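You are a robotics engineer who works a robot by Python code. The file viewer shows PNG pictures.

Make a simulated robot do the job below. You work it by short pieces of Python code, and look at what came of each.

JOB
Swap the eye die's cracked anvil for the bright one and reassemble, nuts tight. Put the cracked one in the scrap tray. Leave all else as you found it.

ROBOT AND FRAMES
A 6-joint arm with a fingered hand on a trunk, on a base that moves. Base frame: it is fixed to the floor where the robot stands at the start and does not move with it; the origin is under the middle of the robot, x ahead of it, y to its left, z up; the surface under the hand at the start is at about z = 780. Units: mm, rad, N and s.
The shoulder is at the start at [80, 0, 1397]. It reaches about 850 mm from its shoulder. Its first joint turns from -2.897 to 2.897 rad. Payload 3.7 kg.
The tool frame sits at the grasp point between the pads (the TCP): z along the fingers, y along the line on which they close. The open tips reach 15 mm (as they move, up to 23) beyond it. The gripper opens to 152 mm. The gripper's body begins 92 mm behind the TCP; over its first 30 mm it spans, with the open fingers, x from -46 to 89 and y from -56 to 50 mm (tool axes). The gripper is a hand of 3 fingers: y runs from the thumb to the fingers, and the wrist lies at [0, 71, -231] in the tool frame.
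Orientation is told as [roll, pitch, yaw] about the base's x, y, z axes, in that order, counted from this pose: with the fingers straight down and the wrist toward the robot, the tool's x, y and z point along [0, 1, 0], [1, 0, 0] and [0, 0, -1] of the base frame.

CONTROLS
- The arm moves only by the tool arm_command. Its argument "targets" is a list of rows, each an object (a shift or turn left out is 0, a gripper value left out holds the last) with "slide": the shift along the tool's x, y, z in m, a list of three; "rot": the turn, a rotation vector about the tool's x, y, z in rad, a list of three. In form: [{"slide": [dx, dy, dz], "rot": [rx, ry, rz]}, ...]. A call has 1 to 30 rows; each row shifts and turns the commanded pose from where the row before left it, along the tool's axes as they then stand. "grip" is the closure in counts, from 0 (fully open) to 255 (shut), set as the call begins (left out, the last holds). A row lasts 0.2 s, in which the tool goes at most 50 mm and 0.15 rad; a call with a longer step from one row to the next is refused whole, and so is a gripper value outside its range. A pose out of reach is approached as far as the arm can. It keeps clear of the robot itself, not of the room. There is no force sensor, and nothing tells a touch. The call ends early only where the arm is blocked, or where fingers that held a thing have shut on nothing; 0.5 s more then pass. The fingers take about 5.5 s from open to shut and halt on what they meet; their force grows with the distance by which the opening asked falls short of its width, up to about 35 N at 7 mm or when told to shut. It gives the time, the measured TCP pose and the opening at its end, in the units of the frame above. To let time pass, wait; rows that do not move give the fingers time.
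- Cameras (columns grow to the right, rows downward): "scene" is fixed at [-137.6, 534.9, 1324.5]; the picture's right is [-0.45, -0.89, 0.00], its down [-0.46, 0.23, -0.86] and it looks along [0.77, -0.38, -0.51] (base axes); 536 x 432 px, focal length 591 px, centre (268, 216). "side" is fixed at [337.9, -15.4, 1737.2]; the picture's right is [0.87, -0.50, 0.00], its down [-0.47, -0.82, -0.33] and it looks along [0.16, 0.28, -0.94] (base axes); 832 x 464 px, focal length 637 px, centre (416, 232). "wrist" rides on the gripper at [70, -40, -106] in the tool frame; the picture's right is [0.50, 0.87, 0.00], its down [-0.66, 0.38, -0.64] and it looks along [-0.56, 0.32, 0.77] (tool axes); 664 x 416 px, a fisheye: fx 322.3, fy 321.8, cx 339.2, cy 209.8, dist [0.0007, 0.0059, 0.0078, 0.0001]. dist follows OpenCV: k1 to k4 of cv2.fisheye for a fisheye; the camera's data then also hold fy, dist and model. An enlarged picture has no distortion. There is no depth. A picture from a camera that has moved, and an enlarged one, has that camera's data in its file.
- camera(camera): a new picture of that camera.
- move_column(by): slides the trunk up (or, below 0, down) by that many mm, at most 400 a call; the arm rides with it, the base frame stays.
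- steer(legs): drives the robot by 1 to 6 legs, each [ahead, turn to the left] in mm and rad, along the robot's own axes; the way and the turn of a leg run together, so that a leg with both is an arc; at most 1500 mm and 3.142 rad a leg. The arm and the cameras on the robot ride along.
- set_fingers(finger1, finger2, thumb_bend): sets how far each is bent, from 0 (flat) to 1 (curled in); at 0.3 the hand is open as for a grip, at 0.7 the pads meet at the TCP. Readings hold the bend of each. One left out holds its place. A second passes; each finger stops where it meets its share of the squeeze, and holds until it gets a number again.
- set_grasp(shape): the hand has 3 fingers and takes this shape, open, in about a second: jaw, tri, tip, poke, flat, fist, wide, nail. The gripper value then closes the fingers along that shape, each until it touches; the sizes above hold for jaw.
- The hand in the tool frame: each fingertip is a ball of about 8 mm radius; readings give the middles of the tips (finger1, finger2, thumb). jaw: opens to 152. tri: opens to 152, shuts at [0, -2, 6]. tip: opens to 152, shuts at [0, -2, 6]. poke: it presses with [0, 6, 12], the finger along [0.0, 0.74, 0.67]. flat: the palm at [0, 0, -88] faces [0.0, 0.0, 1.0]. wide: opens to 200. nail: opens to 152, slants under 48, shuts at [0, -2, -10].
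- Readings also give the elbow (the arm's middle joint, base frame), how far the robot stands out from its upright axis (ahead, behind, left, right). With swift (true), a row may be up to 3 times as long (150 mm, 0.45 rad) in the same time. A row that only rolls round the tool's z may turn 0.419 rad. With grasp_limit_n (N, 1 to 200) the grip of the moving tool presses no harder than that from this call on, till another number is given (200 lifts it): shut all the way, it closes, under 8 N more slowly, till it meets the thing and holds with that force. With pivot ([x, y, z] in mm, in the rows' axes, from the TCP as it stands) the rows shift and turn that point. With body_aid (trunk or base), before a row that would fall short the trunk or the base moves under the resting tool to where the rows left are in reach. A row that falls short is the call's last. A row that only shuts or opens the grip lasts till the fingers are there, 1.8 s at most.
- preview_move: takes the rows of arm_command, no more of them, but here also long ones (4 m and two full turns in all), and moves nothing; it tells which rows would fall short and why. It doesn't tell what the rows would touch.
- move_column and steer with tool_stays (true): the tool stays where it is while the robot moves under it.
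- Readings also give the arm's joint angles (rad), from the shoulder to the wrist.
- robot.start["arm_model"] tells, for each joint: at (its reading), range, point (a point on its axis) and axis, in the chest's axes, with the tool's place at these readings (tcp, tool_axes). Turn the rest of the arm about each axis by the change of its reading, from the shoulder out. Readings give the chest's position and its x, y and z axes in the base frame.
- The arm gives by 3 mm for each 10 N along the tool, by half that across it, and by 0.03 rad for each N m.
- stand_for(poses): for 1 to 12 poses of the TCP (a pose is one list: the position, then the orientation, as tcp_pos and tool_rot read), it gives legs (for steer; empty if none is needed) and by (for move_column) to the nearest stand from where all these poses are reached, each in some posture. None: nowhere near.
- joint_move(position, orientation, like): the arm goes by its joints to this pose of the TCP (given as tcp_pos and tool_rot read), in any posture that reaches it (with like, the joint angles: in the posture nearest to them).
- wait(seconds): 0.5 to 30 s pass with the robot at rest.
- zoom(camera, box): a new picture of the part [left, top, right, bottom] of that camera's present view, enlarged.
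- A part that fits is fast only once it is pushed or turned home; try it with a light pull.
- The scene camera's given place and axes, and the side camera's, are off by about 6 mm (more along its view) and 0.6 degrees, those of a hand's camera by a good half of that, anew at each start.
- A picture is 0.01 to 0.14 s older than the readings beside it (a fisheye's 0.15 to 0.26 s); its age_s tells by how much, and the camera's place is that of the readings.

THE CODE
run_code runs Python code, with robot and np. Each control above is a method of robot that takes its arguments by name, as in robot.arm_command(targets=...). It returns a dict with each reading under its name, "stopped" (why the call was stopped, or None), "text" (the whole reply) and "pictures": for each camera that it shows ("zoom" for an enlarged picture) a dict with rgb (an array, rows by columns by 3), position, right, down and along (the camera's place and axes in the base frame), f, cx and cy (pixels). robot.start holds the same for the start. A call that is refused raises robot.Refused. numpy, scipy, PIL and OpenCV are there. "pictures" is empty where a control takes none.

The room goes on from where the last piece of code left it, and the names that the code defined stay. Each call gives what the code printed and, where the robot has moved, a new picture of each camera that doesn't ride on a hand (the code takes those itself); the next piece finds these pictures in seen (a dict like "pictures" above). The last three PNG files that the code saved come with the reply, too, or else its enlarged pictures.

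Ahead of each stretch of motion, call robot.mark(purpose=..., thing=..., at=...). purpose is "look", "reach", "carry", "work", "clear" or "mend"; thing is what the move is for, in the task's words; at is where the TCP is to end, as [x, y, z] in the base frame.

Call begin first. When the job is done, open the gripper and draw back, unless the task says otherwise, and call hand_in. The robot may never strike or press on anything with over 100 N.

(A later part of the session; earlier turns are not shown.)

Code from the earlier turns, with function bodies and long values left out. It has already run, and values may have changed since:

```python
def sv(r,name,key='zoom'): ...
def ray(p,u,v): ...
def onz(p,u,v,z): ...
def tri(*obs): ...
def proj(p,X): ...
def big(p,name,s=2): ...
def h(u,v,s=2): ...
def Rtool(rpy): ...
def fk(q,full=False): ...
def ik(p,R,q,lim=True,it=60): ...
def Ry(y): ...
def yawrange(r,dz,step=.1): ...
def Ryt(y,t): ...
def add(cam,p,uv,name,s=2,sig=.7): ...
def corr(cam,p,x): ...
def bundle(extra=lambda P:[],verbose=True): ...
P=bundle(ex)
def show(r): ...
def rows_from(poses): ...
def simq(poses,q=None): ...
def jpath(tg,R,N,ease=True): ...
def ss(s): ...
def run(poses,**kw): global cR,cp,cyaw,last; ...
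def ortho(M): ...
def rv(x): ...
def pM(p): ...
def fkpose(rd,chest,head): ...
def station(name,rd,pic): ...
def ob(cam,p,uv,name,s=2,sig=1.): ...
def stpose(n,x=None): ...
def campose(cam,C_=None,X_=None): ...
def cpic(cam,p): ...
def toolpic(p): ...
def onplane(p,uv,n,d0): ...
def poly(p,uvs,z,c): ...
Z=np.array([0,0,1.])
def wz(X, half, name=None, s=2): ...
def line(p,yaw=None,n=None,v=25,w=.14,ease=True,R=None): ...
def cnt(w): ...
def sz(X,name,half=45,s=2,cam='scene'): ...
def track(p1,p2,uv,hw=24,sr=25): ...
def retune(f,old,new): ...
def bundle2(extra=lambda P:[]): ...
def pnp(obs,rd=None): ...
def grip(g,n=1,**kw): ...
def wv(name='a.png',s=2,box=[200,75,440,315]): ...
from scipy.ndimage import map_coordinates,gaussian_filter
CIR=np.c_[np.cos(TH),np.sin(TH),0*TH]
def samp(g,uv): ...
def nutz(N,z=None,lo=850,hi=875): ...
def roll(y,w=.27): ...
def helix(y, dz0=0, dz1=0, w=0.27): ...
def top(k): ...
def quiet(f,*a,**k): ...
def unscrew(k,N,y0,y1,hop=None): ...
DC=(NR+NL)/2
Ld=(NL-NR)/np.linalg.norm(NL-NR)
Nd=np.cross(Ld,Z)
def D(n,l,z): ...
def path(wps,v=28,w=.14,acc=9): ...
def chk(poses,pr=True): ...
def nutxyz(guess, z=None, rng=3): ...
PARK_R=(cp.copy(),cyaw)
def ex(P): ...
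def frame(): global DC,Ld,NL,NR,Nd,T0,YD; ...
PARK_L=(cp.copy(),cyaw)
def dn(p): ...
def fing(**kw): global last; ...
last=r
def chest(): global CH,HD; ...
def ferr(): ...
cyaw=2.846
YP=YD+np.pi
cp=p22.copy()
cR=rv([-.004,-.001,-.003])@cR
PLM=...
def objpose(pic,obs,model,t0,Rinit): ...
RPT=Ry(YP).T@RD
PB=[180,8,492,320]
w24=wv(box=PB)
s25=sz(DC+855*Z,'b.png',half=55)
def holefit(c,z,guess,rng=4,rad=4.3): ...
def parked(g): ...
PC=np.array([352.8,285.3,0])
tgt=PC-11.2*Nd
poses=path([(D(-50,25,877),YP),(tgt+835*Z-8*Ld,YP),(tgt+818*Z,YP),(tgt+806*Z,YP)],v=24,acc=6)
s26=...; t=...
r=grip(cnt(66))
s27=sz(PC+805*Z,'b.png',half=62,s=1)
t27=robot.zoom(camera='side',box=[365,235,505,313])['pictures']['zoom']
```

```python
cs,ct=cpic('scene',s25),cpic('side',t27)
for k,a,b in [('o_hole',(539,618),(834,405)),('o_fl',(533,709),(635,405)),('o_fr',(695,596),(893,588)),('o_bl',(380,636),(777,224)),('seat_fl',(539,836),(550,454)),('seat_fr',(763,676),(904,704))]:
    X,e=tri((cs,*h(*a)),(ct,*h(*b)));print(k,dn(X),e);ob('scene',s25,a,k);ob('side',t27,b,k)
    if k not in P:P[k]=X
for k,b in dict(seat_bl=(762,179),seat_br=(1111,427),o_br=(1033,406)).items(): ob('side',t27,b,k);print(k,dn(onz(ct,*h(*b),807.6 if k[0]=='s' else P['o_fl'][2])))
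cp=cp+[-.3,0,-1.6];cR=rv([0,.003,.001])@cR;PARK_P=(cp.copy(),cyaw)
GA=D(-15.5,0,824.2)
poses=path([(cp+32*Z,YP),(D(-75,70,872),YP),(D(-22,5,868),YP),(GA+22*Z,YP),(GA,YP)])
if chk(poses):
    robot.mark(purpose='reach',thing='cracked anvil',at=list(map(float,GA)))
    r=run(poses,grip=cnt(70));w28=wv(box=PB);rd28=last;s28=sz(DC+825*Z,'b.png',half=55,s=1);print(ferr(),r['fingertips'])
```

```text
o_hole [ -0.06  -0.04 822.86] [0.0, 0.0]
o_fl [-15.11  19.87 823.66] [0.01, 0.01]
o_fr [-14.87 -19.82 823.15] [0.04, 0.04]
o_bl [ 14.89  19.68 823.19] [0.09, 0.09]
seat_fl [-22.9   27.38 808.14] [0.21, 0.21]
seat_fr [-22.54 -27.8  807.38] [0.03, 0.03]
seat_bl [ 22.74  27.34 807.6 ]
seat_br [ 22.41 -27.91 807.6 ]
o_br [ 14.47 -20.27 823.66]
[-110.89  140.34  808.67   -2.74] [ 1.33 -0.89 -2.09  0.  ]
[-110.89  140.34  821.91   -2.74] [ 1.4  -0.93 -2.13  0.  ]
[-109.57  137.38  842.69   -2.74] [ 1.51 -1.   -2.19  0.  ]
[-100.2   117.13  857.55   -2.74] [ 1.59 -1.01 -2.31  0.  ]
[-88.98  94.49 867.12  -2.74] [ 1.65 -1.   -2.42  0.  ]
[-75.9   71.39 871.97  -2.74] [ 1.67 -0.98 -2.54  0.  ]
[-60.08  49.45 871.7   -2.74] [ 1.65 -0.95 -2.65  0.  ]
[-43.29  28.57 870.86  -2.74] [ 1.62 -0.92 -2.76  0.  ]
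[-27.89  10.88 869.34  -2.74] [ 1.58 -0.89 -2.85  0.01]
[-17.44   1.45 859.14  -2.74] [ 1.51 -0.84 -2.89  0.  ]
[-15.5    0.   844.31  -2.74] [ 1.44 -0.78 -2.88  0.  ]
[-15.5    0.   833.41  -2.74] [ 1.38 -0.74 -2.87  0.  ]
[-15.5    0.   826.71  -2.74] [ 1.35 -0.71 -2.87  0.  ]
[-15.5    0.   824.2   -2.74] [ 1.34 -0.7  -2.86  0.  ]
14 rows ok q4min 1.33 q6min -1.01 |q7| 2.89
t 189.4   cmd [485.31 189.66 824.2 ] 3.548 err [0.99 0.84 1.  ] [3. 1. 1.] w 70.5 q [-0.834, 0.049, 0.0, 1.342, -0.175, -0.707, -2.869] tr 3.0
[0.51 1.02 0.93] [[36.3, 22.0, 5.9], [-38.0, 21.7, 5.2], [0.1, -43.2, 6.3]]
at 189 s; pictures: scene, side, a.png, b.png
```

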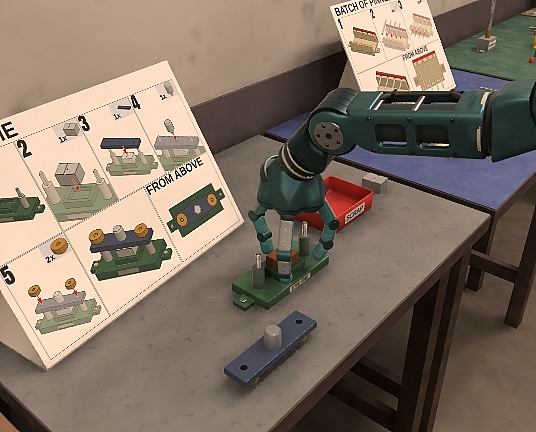

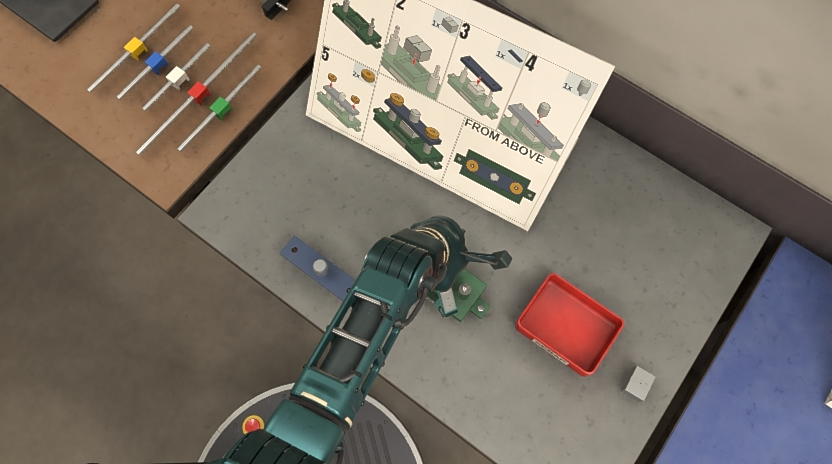

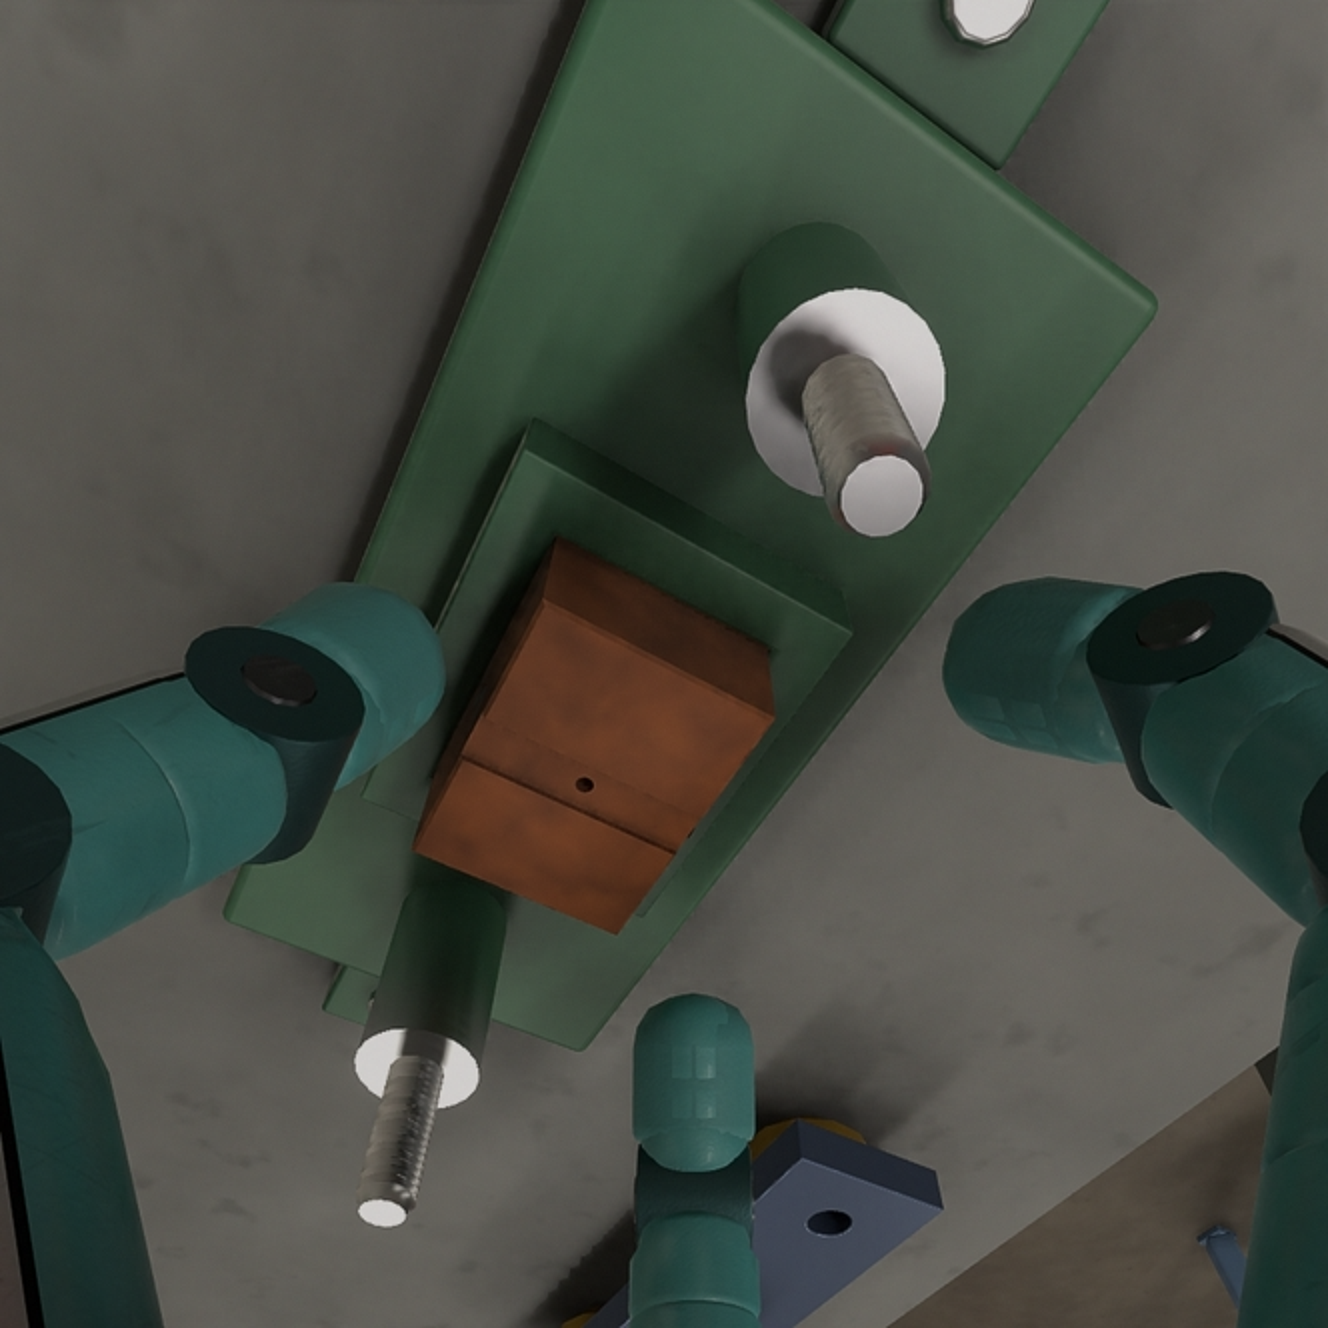

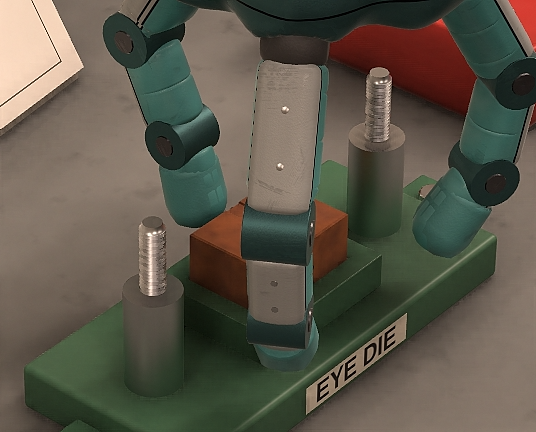

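```python
o28=dict(studR=(881,495),studL=(383,1213),seat_br=(526,450),seat_br_b=(532,417),seat_fr=(853,632),seat_bl=(363,798),seat_fl=(643,917),o_hole=(585,785),o_fr=(775,717),o_fl=(616,935),o_bl=(414,849))
p28,R28=pnp([(w28,uv,k) for k,uv in o28.items()]);print(dn(p28))
station('s28',rd28,w28)
for k,uv in o28.items(): ob('s28',w28,uv,k)
e=GA-p28
if np.abs(e).max()>1: r=run(line(cp+e,n=1))
robot.mark(purpose='work',thing='cracked anvil: grip',at=list(map(float,cp)))
r=grip(255,n=2,grasp_limit_n=15);t=np.array(r['fingertips']);print(t,np.hypot(t[:,0],t[:,1]),r['bend'],ferr())
w29=wv(box=PB);rd29=last
```

```text
pnp [485.44 189.44 826.03] -cmd [ 0.13 -0.23  1.83] [ 3.8  0.2 -2.5] res 2.4
[-15.47  -0.26 826.03]
t 189.9   cmd [485.18 189.89 822.37] 3.548 err [ 2.22  0.71 -0.27] [3. 1. 1.] w 70.5 q [-0.834, 0.051, 0.0, 1.33, -0.176, -0.7, -2.868] tr 3.0
t 192.9   cmd [485.18 189.89 822.37] 3.548 err [-1.98 -1.49 -0.27] [-1.  3. -3.] w 41.1 q [-0.836, 0.047, 0.0, 1.333, -0.182, -0.703, -2.857] tr 3.0
[[ 17.1   9.9   6.2]
 [ -5.6   2.8  -1.1]
 [ -0.3 -38.1   5.9]] [19.76  6.26 38.1 ] [0.64, 0.73, 0.54] [-2.07 -0.62 -0.41]
at 193 s; pictures: scene, side, a.png
```

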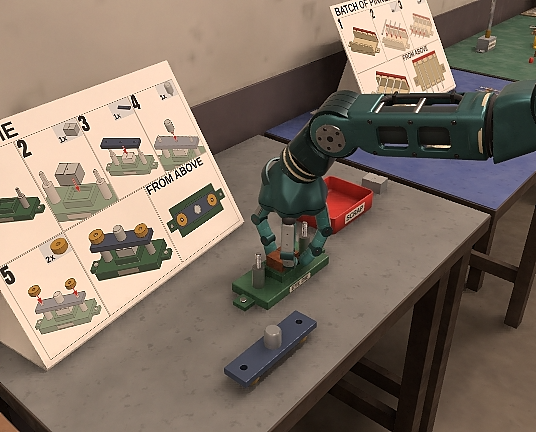

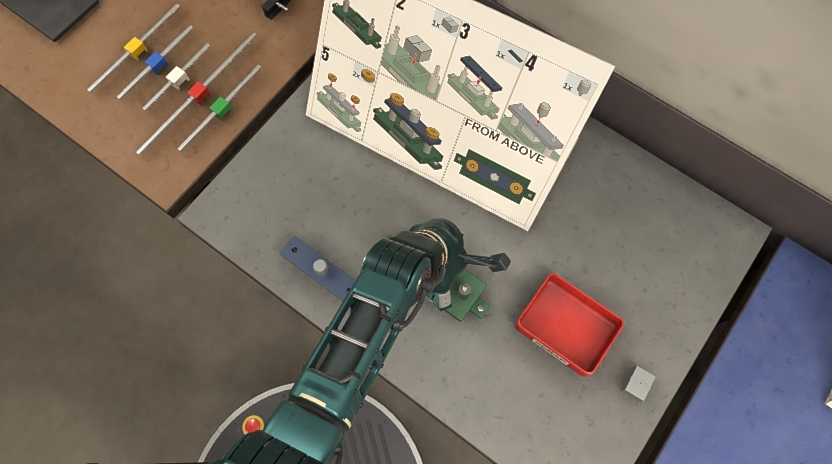

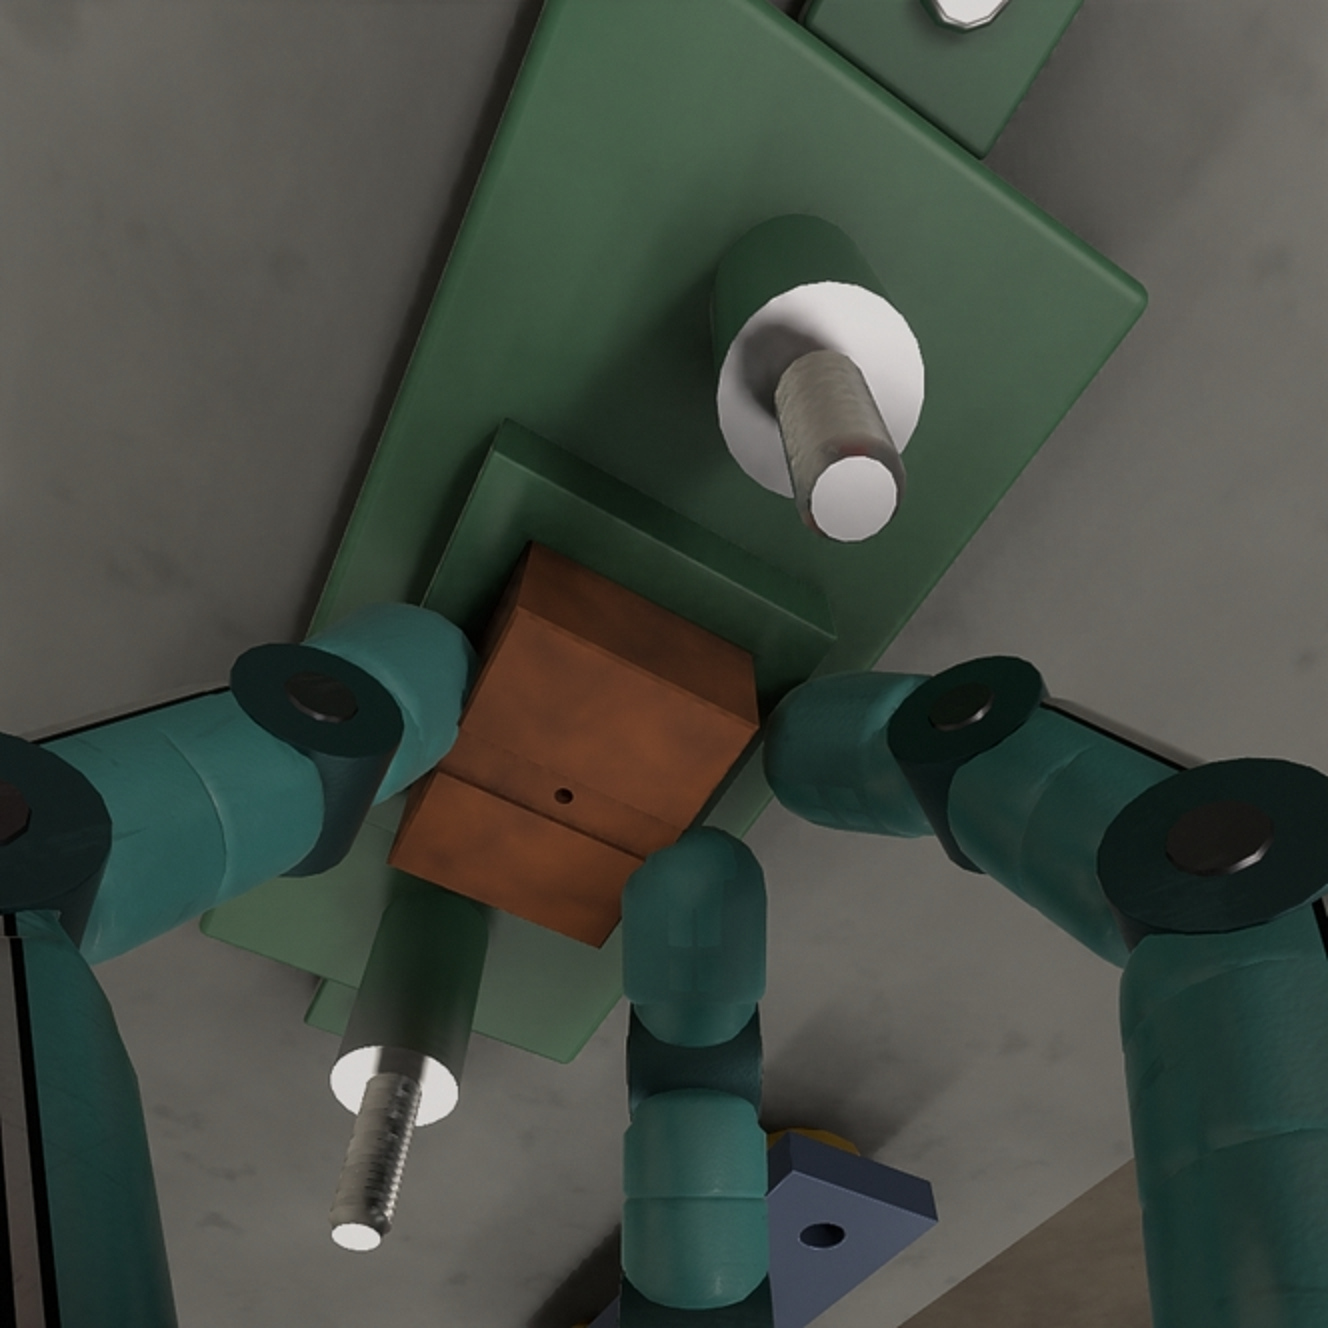

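```python
robot.mark(purpose='mend',thing='grip on the cracked anvil',at=list(map(float,cp)))
r=fing(finger1=.665,finger2=.665,thumb_bend=.5);print(r['fingertips'])
w30=wv(box=PB);rd30=last;s30=sz(DC+825*Z,'b.png',half=45,s=1)
```

```text
t 194.1  bend [0.65, 0.67, 0.5] r [17.78 18.08 45.4 ] z [7.3 2.6 6. ] w 42.3 ferr [-2.38 -1.91 -0.85]
[[14.9, 9.7, 7.3], [-15.5, 9.3, 2.6], [0.3, -45.4, 6.0]]
at 194 s; pictures: scene, side, a.png, b.png
```

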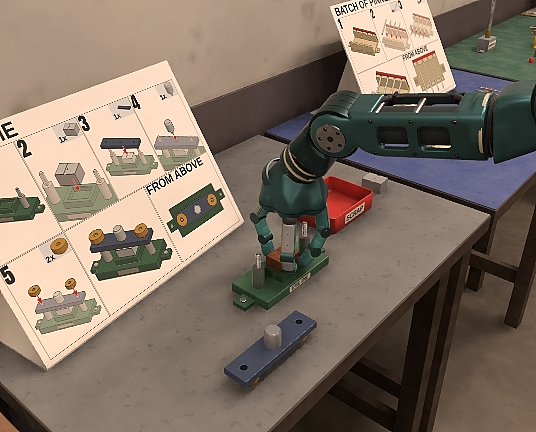

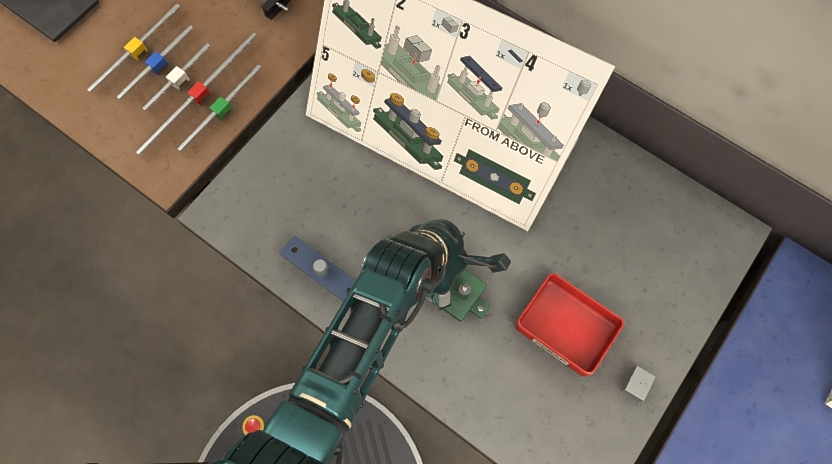

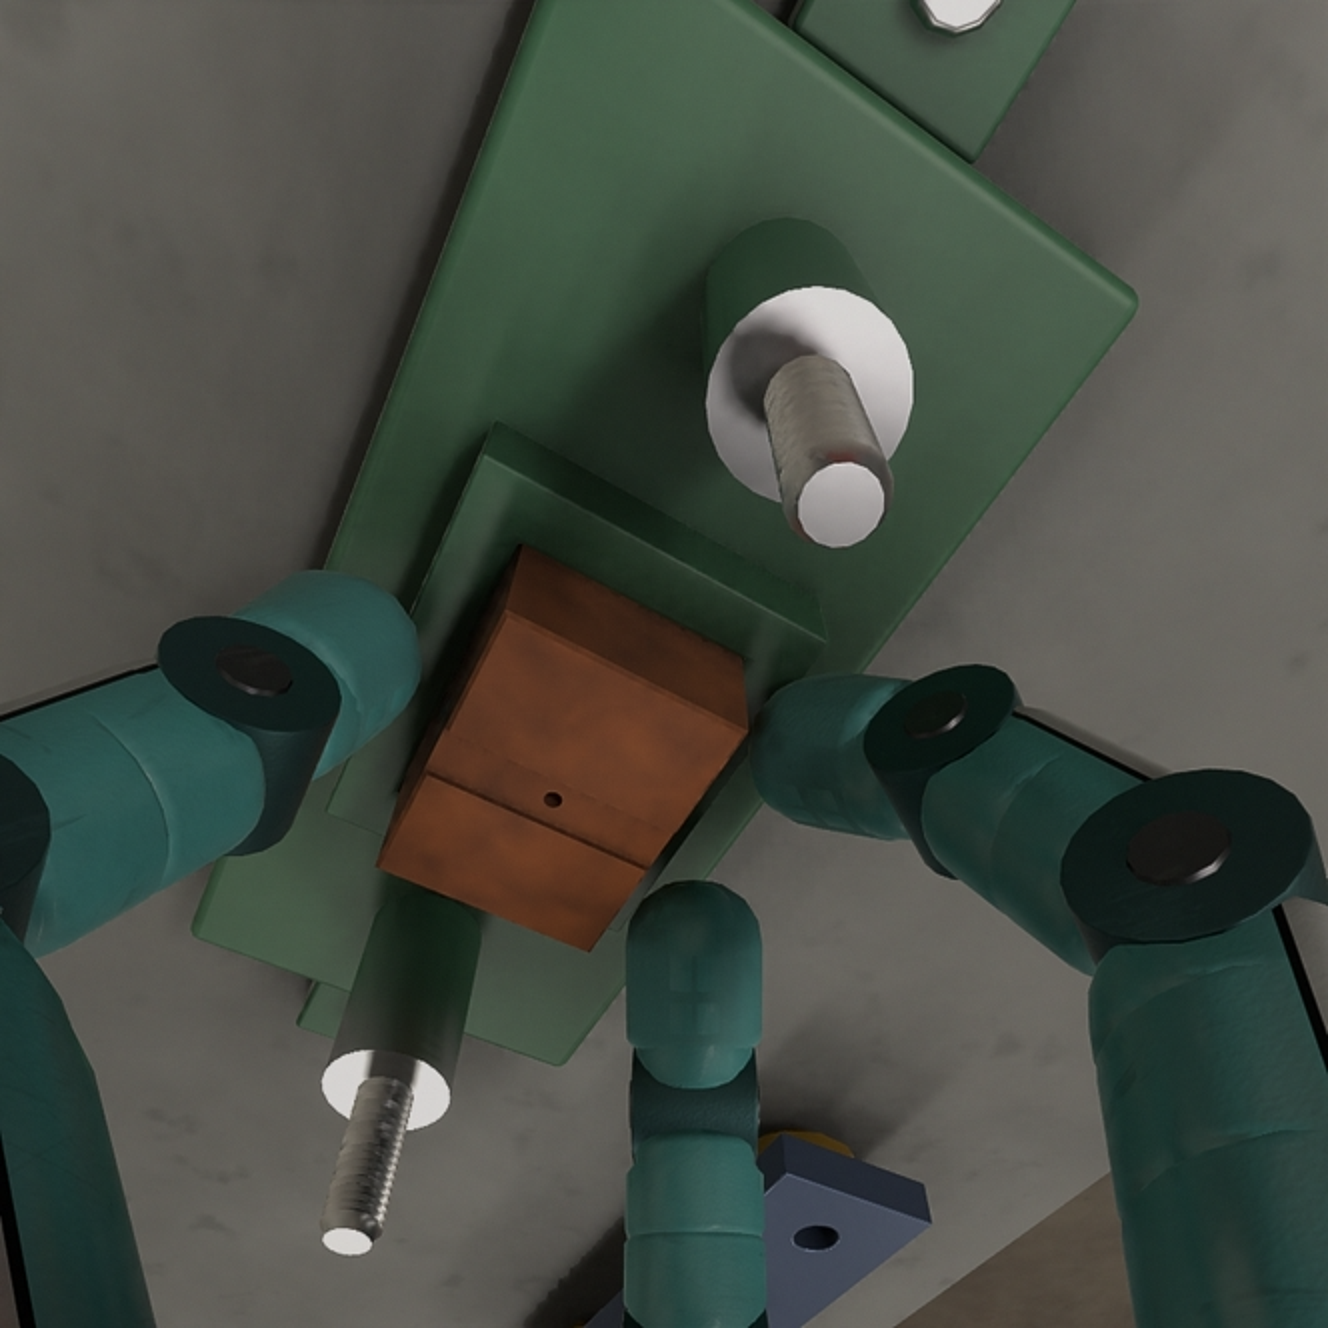

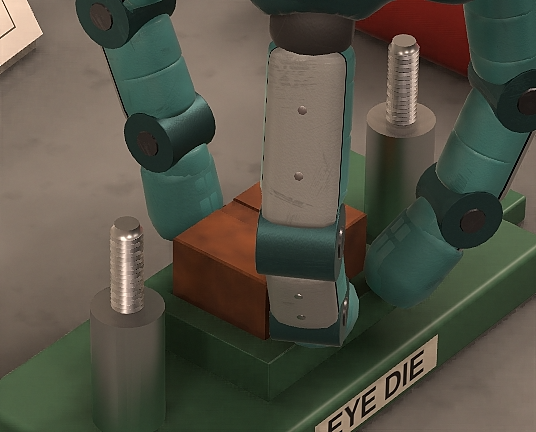

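```python
for w_,rd,o in [(w29,rd29,dict(studR=(853,498),studL=(356,1237),seat_br_b=(505,417),seat_fr=(837,635),o_hole=(563,796))),(w30,rd30,dict(studR=(841,504),studL=(347,1241),seat_br_b=(496,421),seat_fr=(827,639),o_hole=(553,799),seat_bl=(327,809)))]:
    p,R=pnp([(w_,uv,k) for k,uv in o.items()],rd);print(dn(p),[dn(p+R@t) for t in rd['fingertips']])
w30b=wv(box=[290,140,400,250]);s30b=sz(D(-20,-10,815),'b.png',half=25)
```

```text
pnp [482.85 188.32 821.82] -cmd [-2.32 -1.57 -0.56] [ 3.8  1.8 -7.8] res 1.9
[-18.28  -0.26 821.82] [array([-28.32, -17.26, 815.55]), array([-21.04,   5.36, 822.94]), array([ 19.82,  -0.23, 815.91])]
pnp [482.41 187.19 821.65] -cmd [-2.77 -2.71 -0.73] [ 0.8  4.3 -3.7] res 1.9
[-19.14  -1.13 821.65] [array([-28.92, -15.98, 814.35]), array([-28.39,  14.41, 819.12]), array([ 26.24,  -1.58, 815.48])]
at 194 s; pictures: a.png, b.png
```

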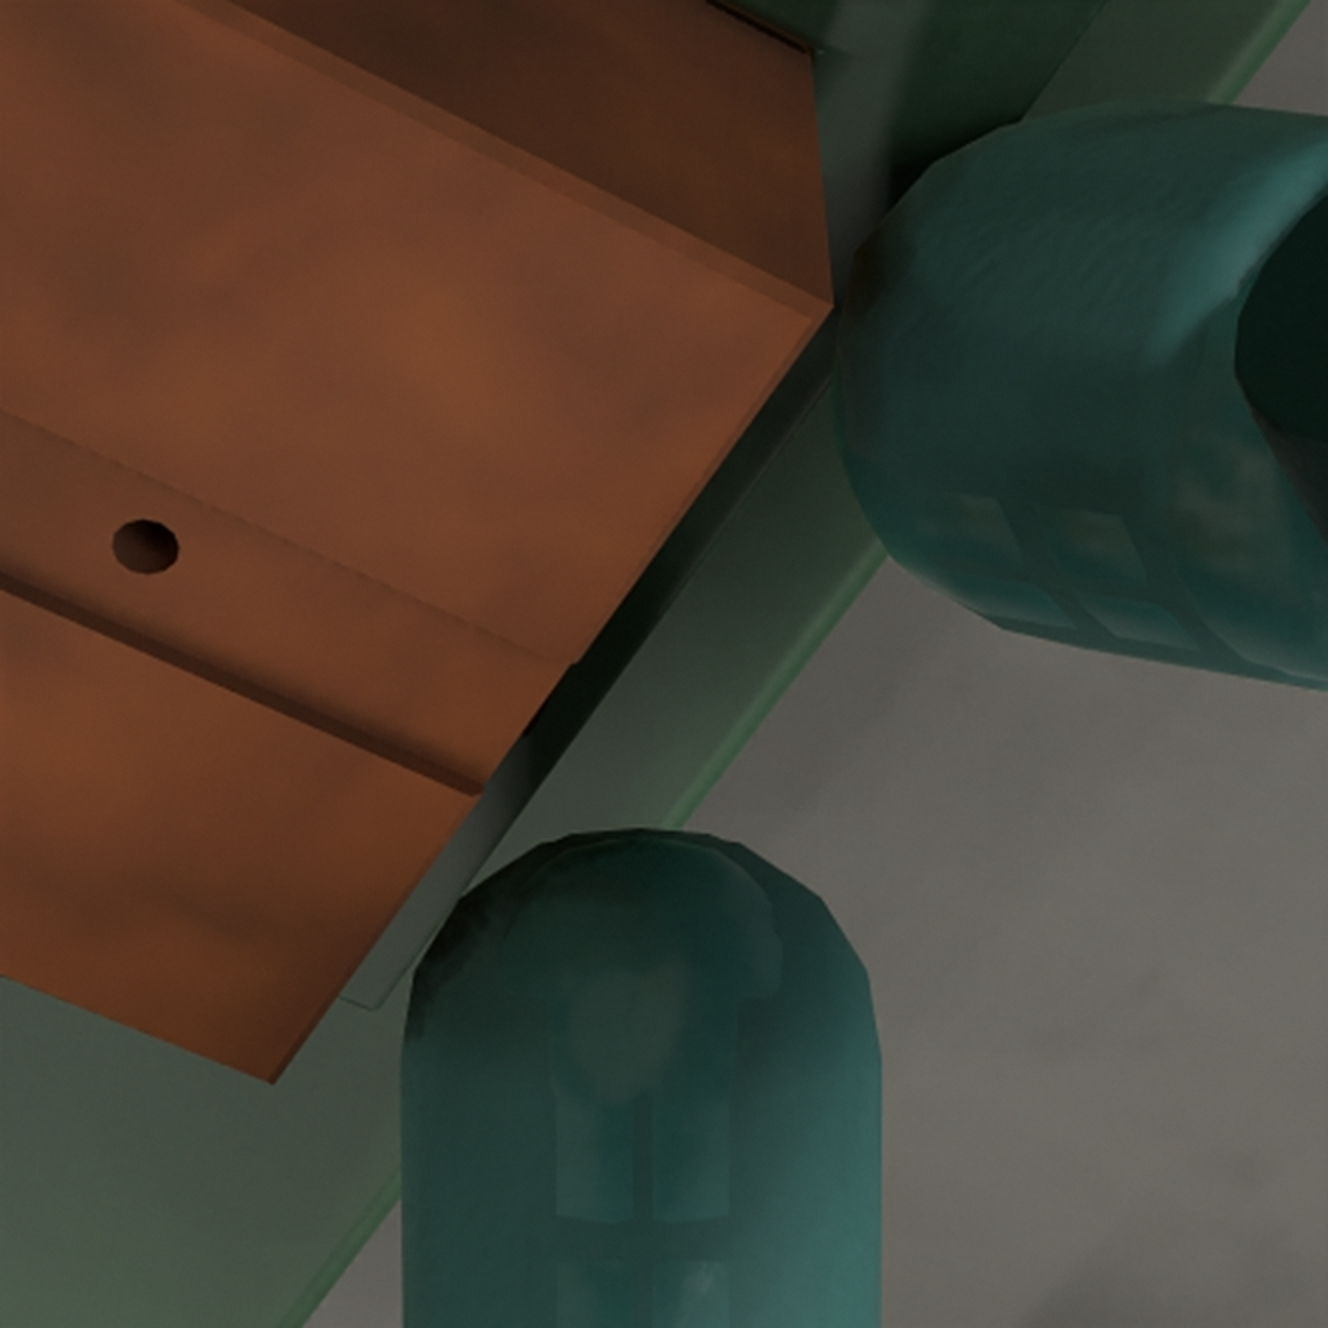

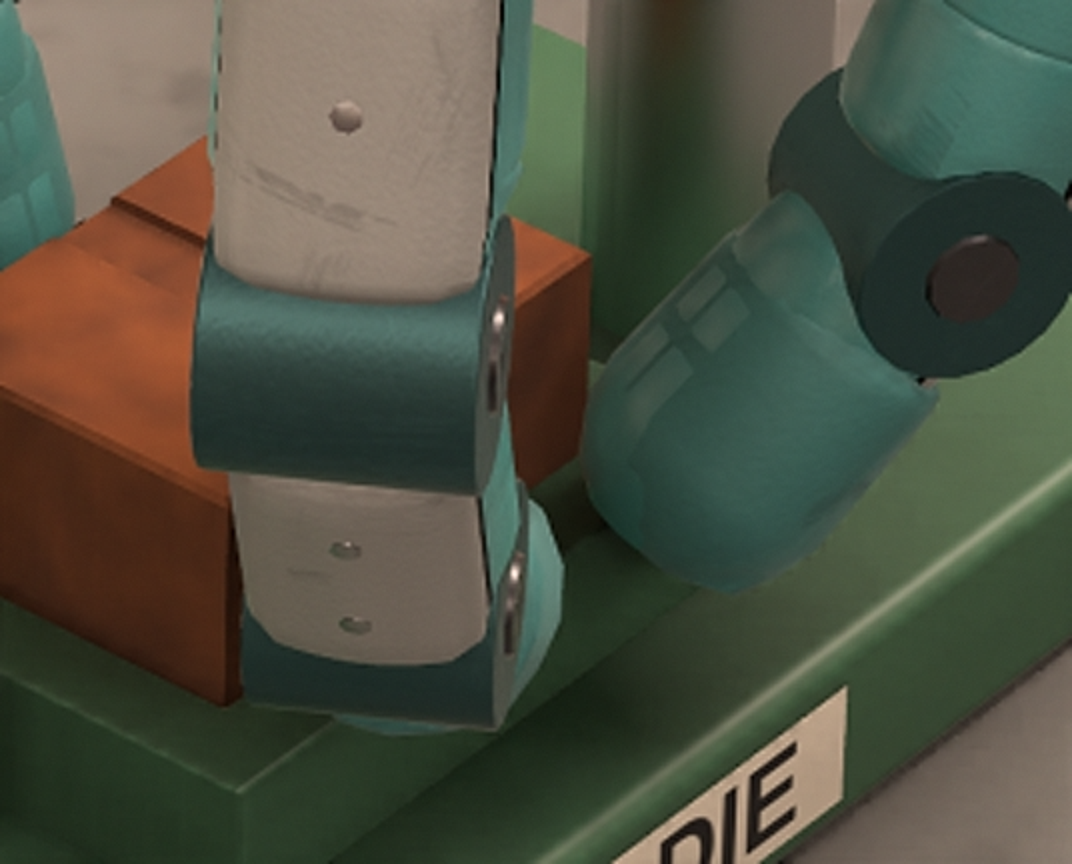

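```python
r=fing(finger1=.63)
r=fing(finger1=.665);print(r['fingertips'])
w31=wv(box=PB);rd31=last
```

```text
t 195.4  bend [0.63, 0.67, 0.5] r [20.44 18.08 45.4 ] z [9.2 2.6 6. ] w 43.9 ferr [-0.53 -0.77  0.88]
t 196.7  bend [0.65, 0.67, 0.5] r [17.09 18.08 45.4 ] z [6.3 2.6 6. ] w 41.7 ferr [-2.42 -2.14 -0.79]
[[15.1, 8.0, 6.3], [-15.5, 9.3, 2.6], [0.3, -45.4, 6.0]]
at 197 s; pictures: scene, side, a.png
```

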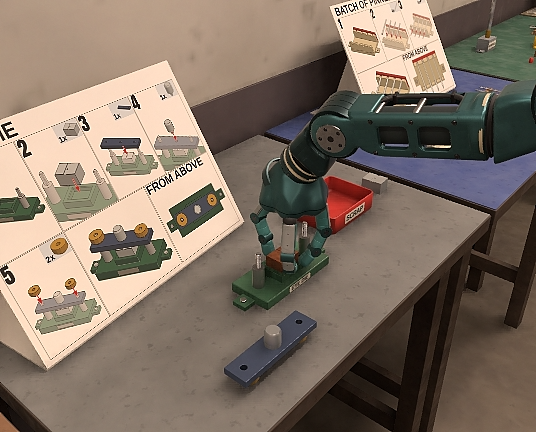

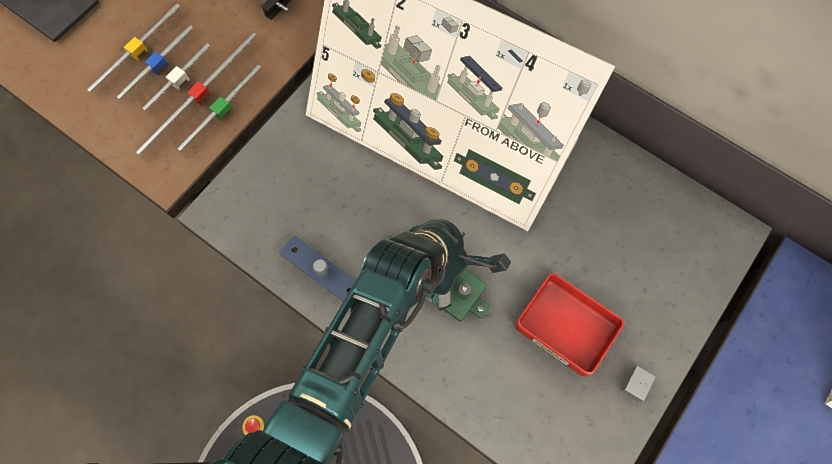

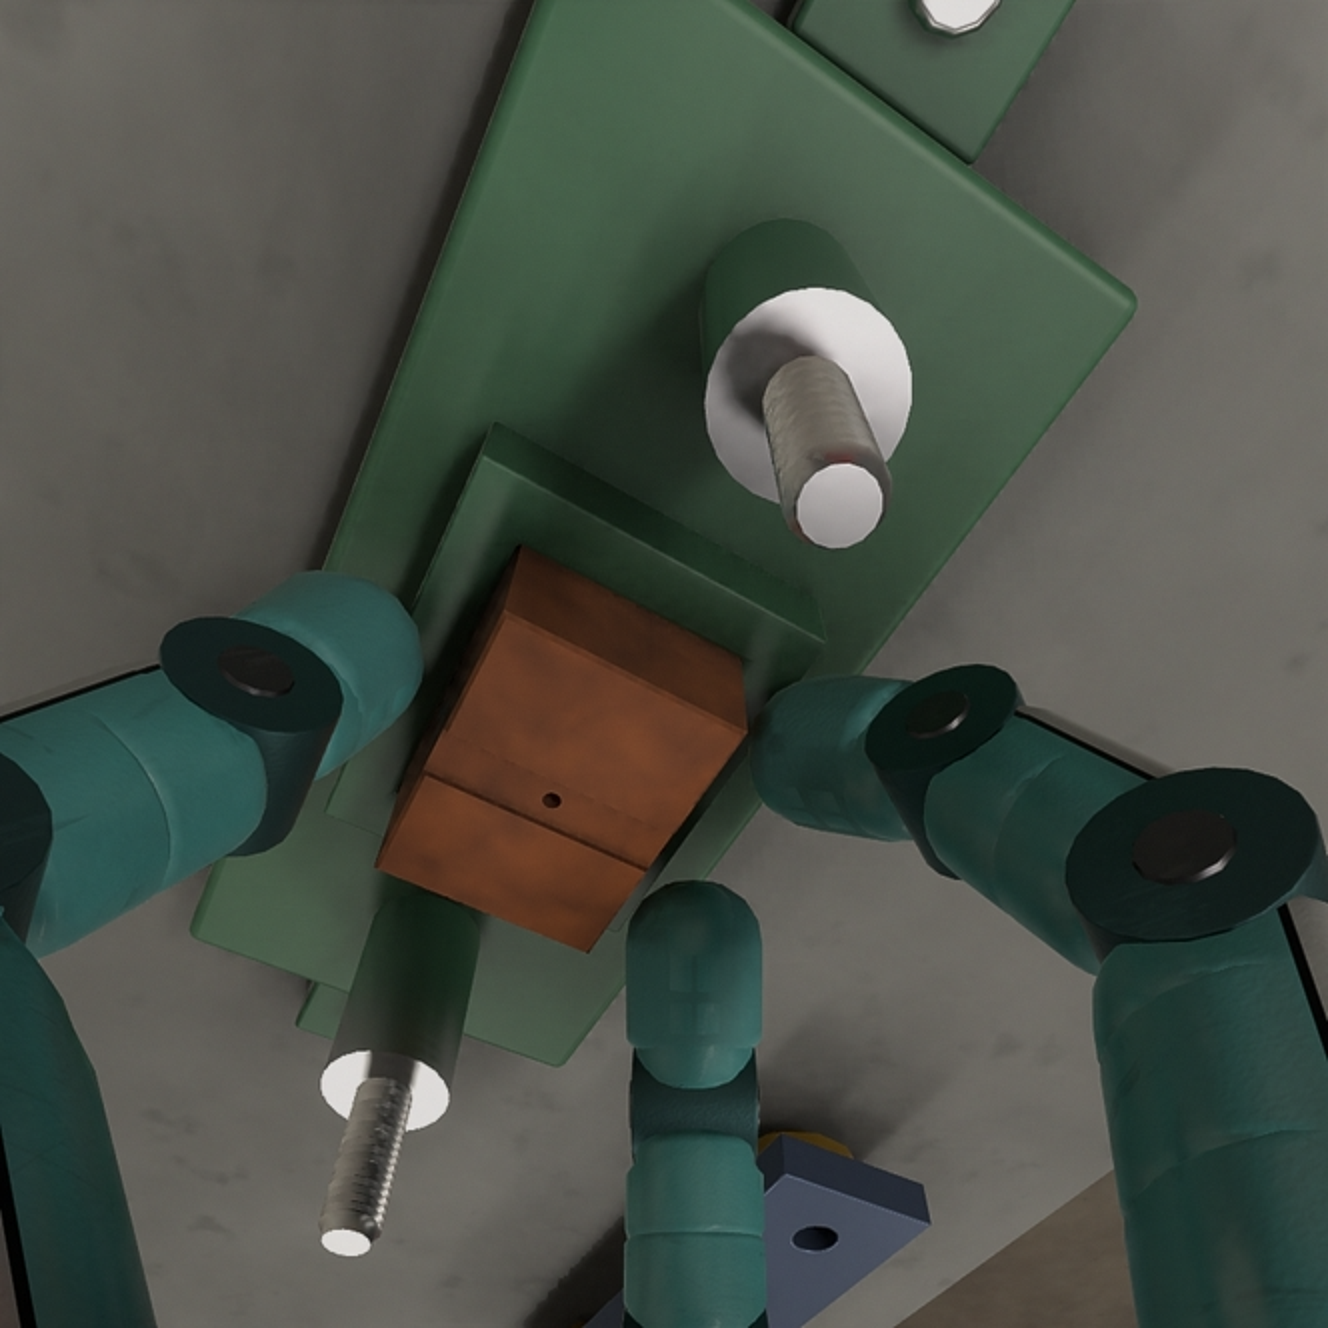

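```python
def tipinfo():
    t=np.array(last['fingertips']);print(t.tolist(),np.hypot(t[:,0],t[:,1]),last['bend'],ferr())
r=run([(cp-2*Nd+2.5*Z,cR),(cp+4*Z,cR)]);tipinfo()
w32=wv(box=PB);rd32=last
```

```text
t 197.6   cmd [485.18 189.89 826.37] 3.548 err [0.82 0.61 1.43] [ 2. -2.  2.] w 41.2 q [-0.836, 0.047, 0.0, 1.354, -0.175, -0.717, -2.869] tr 3.0
[[13.4, 7.8, 6.3], [-15.5, 9.3, 2.6], [0.3, -45.4, 6.0]] [15.5  18.08 45.4 ] [0.66, 0.67, 0.5] [0.4  0.81 1.4 ]
at 198 s; pictures: scene, side, a.png
```

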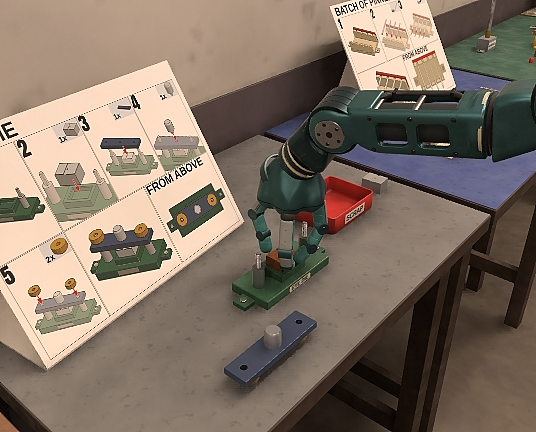

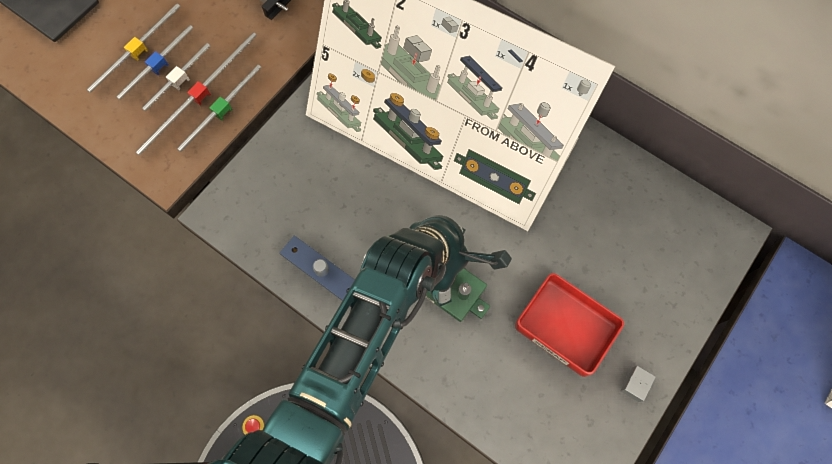

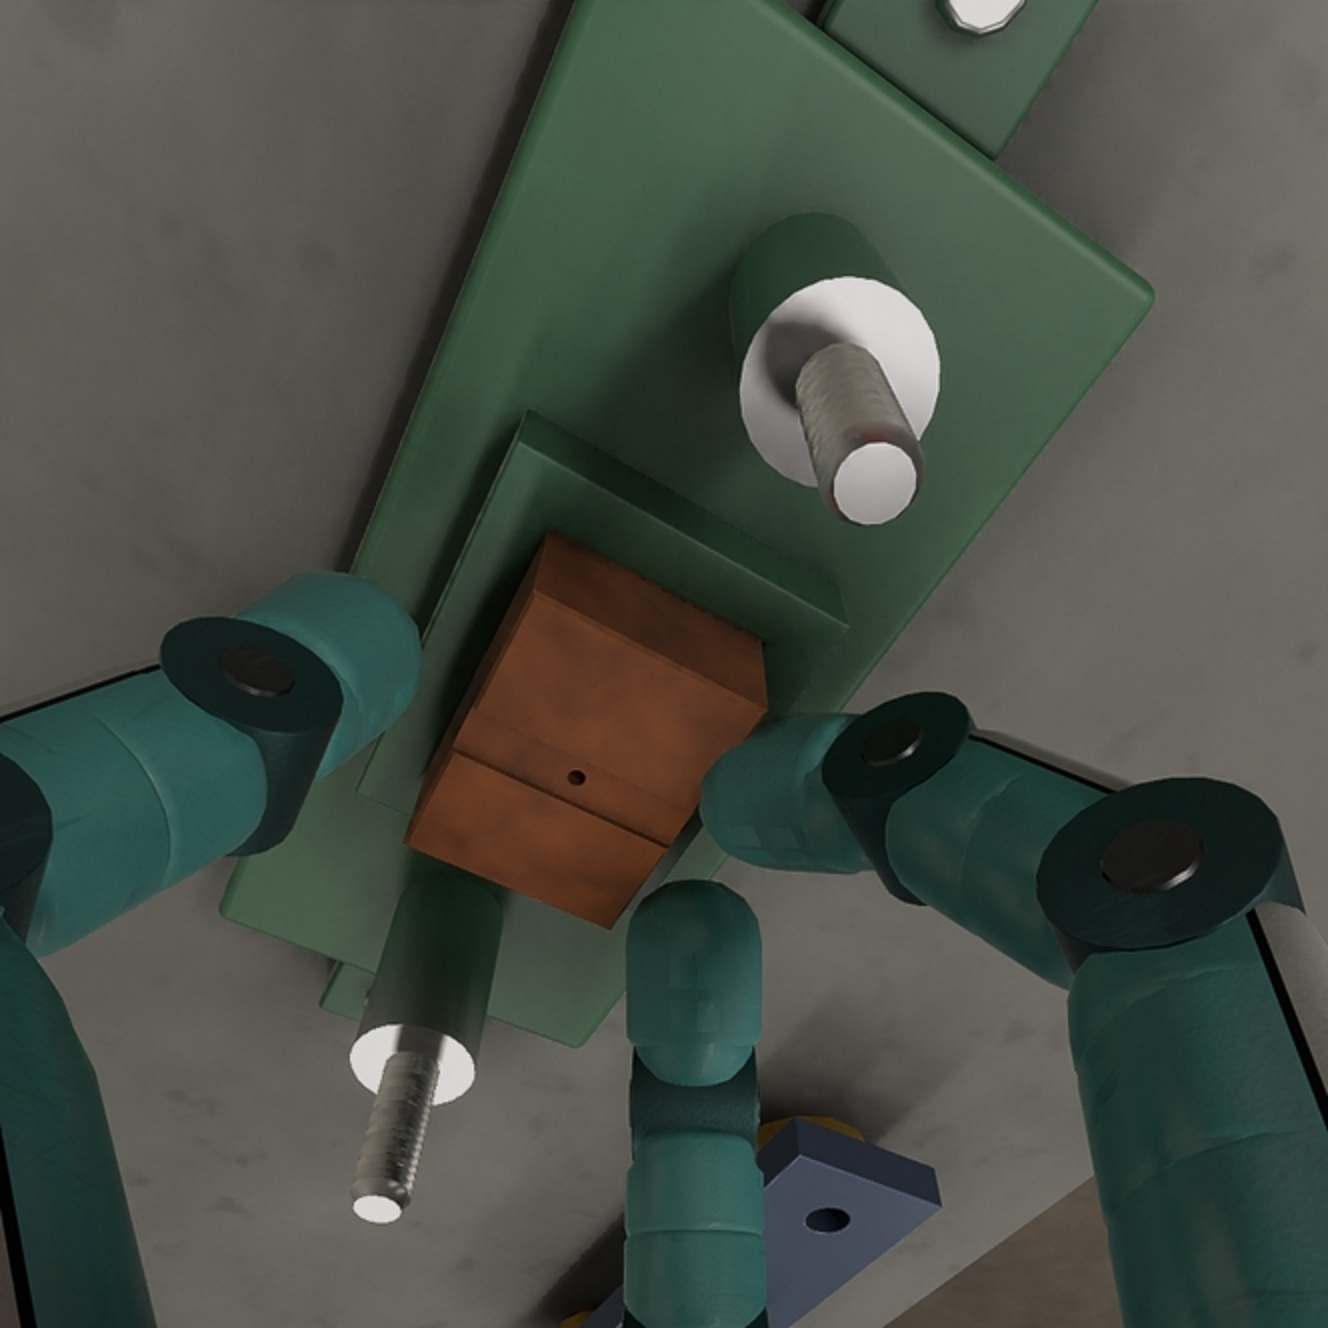

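```python
o=dict(studR=(875,483),studL=(378,1209),seat_br_b=(527,409),seat_fr=(849,627),o_hole=(576,777),seat_bl=(357,791))
p,R=pnp([(w32,uv,k) for k,uv in o.items()]);print(dn(p))
r=run(line(cp+(824.3-p[2])*Z,n=2));tipinfo()
r=fing(finger2=.68,thumb_bend=.60);tipinfo()
w33=wv(box=PB);rd33=last;s33=sz(D(-10,0,820),'b.png',half=30,s=1)
```

```text
pnp [484.31 189.4  826.09] -cmd [-0.86 -0.49 -0.28] [ 3.3  0.3 -0.7] res 2.9
[-16.52   0.16 826.09]
t 198.4   cmd [485.18 189.89 824.58] 3.548 err [-0.18 -0.09  0.72] [ 2. -1.  2.] w 41.3 q [-0.836, 0.045, 0.0, 1.346, -0.176, -0.71, -2.866] tr 3.0
[[13.4, 7.8, 6.3], [-12.8, 7.9, 6.3], [0.3, -45.4, 6.0]] [15.5  15.04 45.4 ] [0.66, 0.66, 0.5] [-1.46 -0.24  0.41]
t 199.6  bend [0.65, 0.67, 0.58] r [15.57 14.22 34.4 ] z [6.8 7.2 8.1] w 29.6 ferr [0.57 0.81 1.72]
[[13.7, 7.4, 6.8], [-12.7, 6.4, 7.2], [-0.3, -34.4, 8.1]] [15.57 14.22 34.4 ] [0.65, 0.67, 0.58] [0.57 0.81 1.72]
at 200 s; pictures: scene, side, a.png, b.png
```

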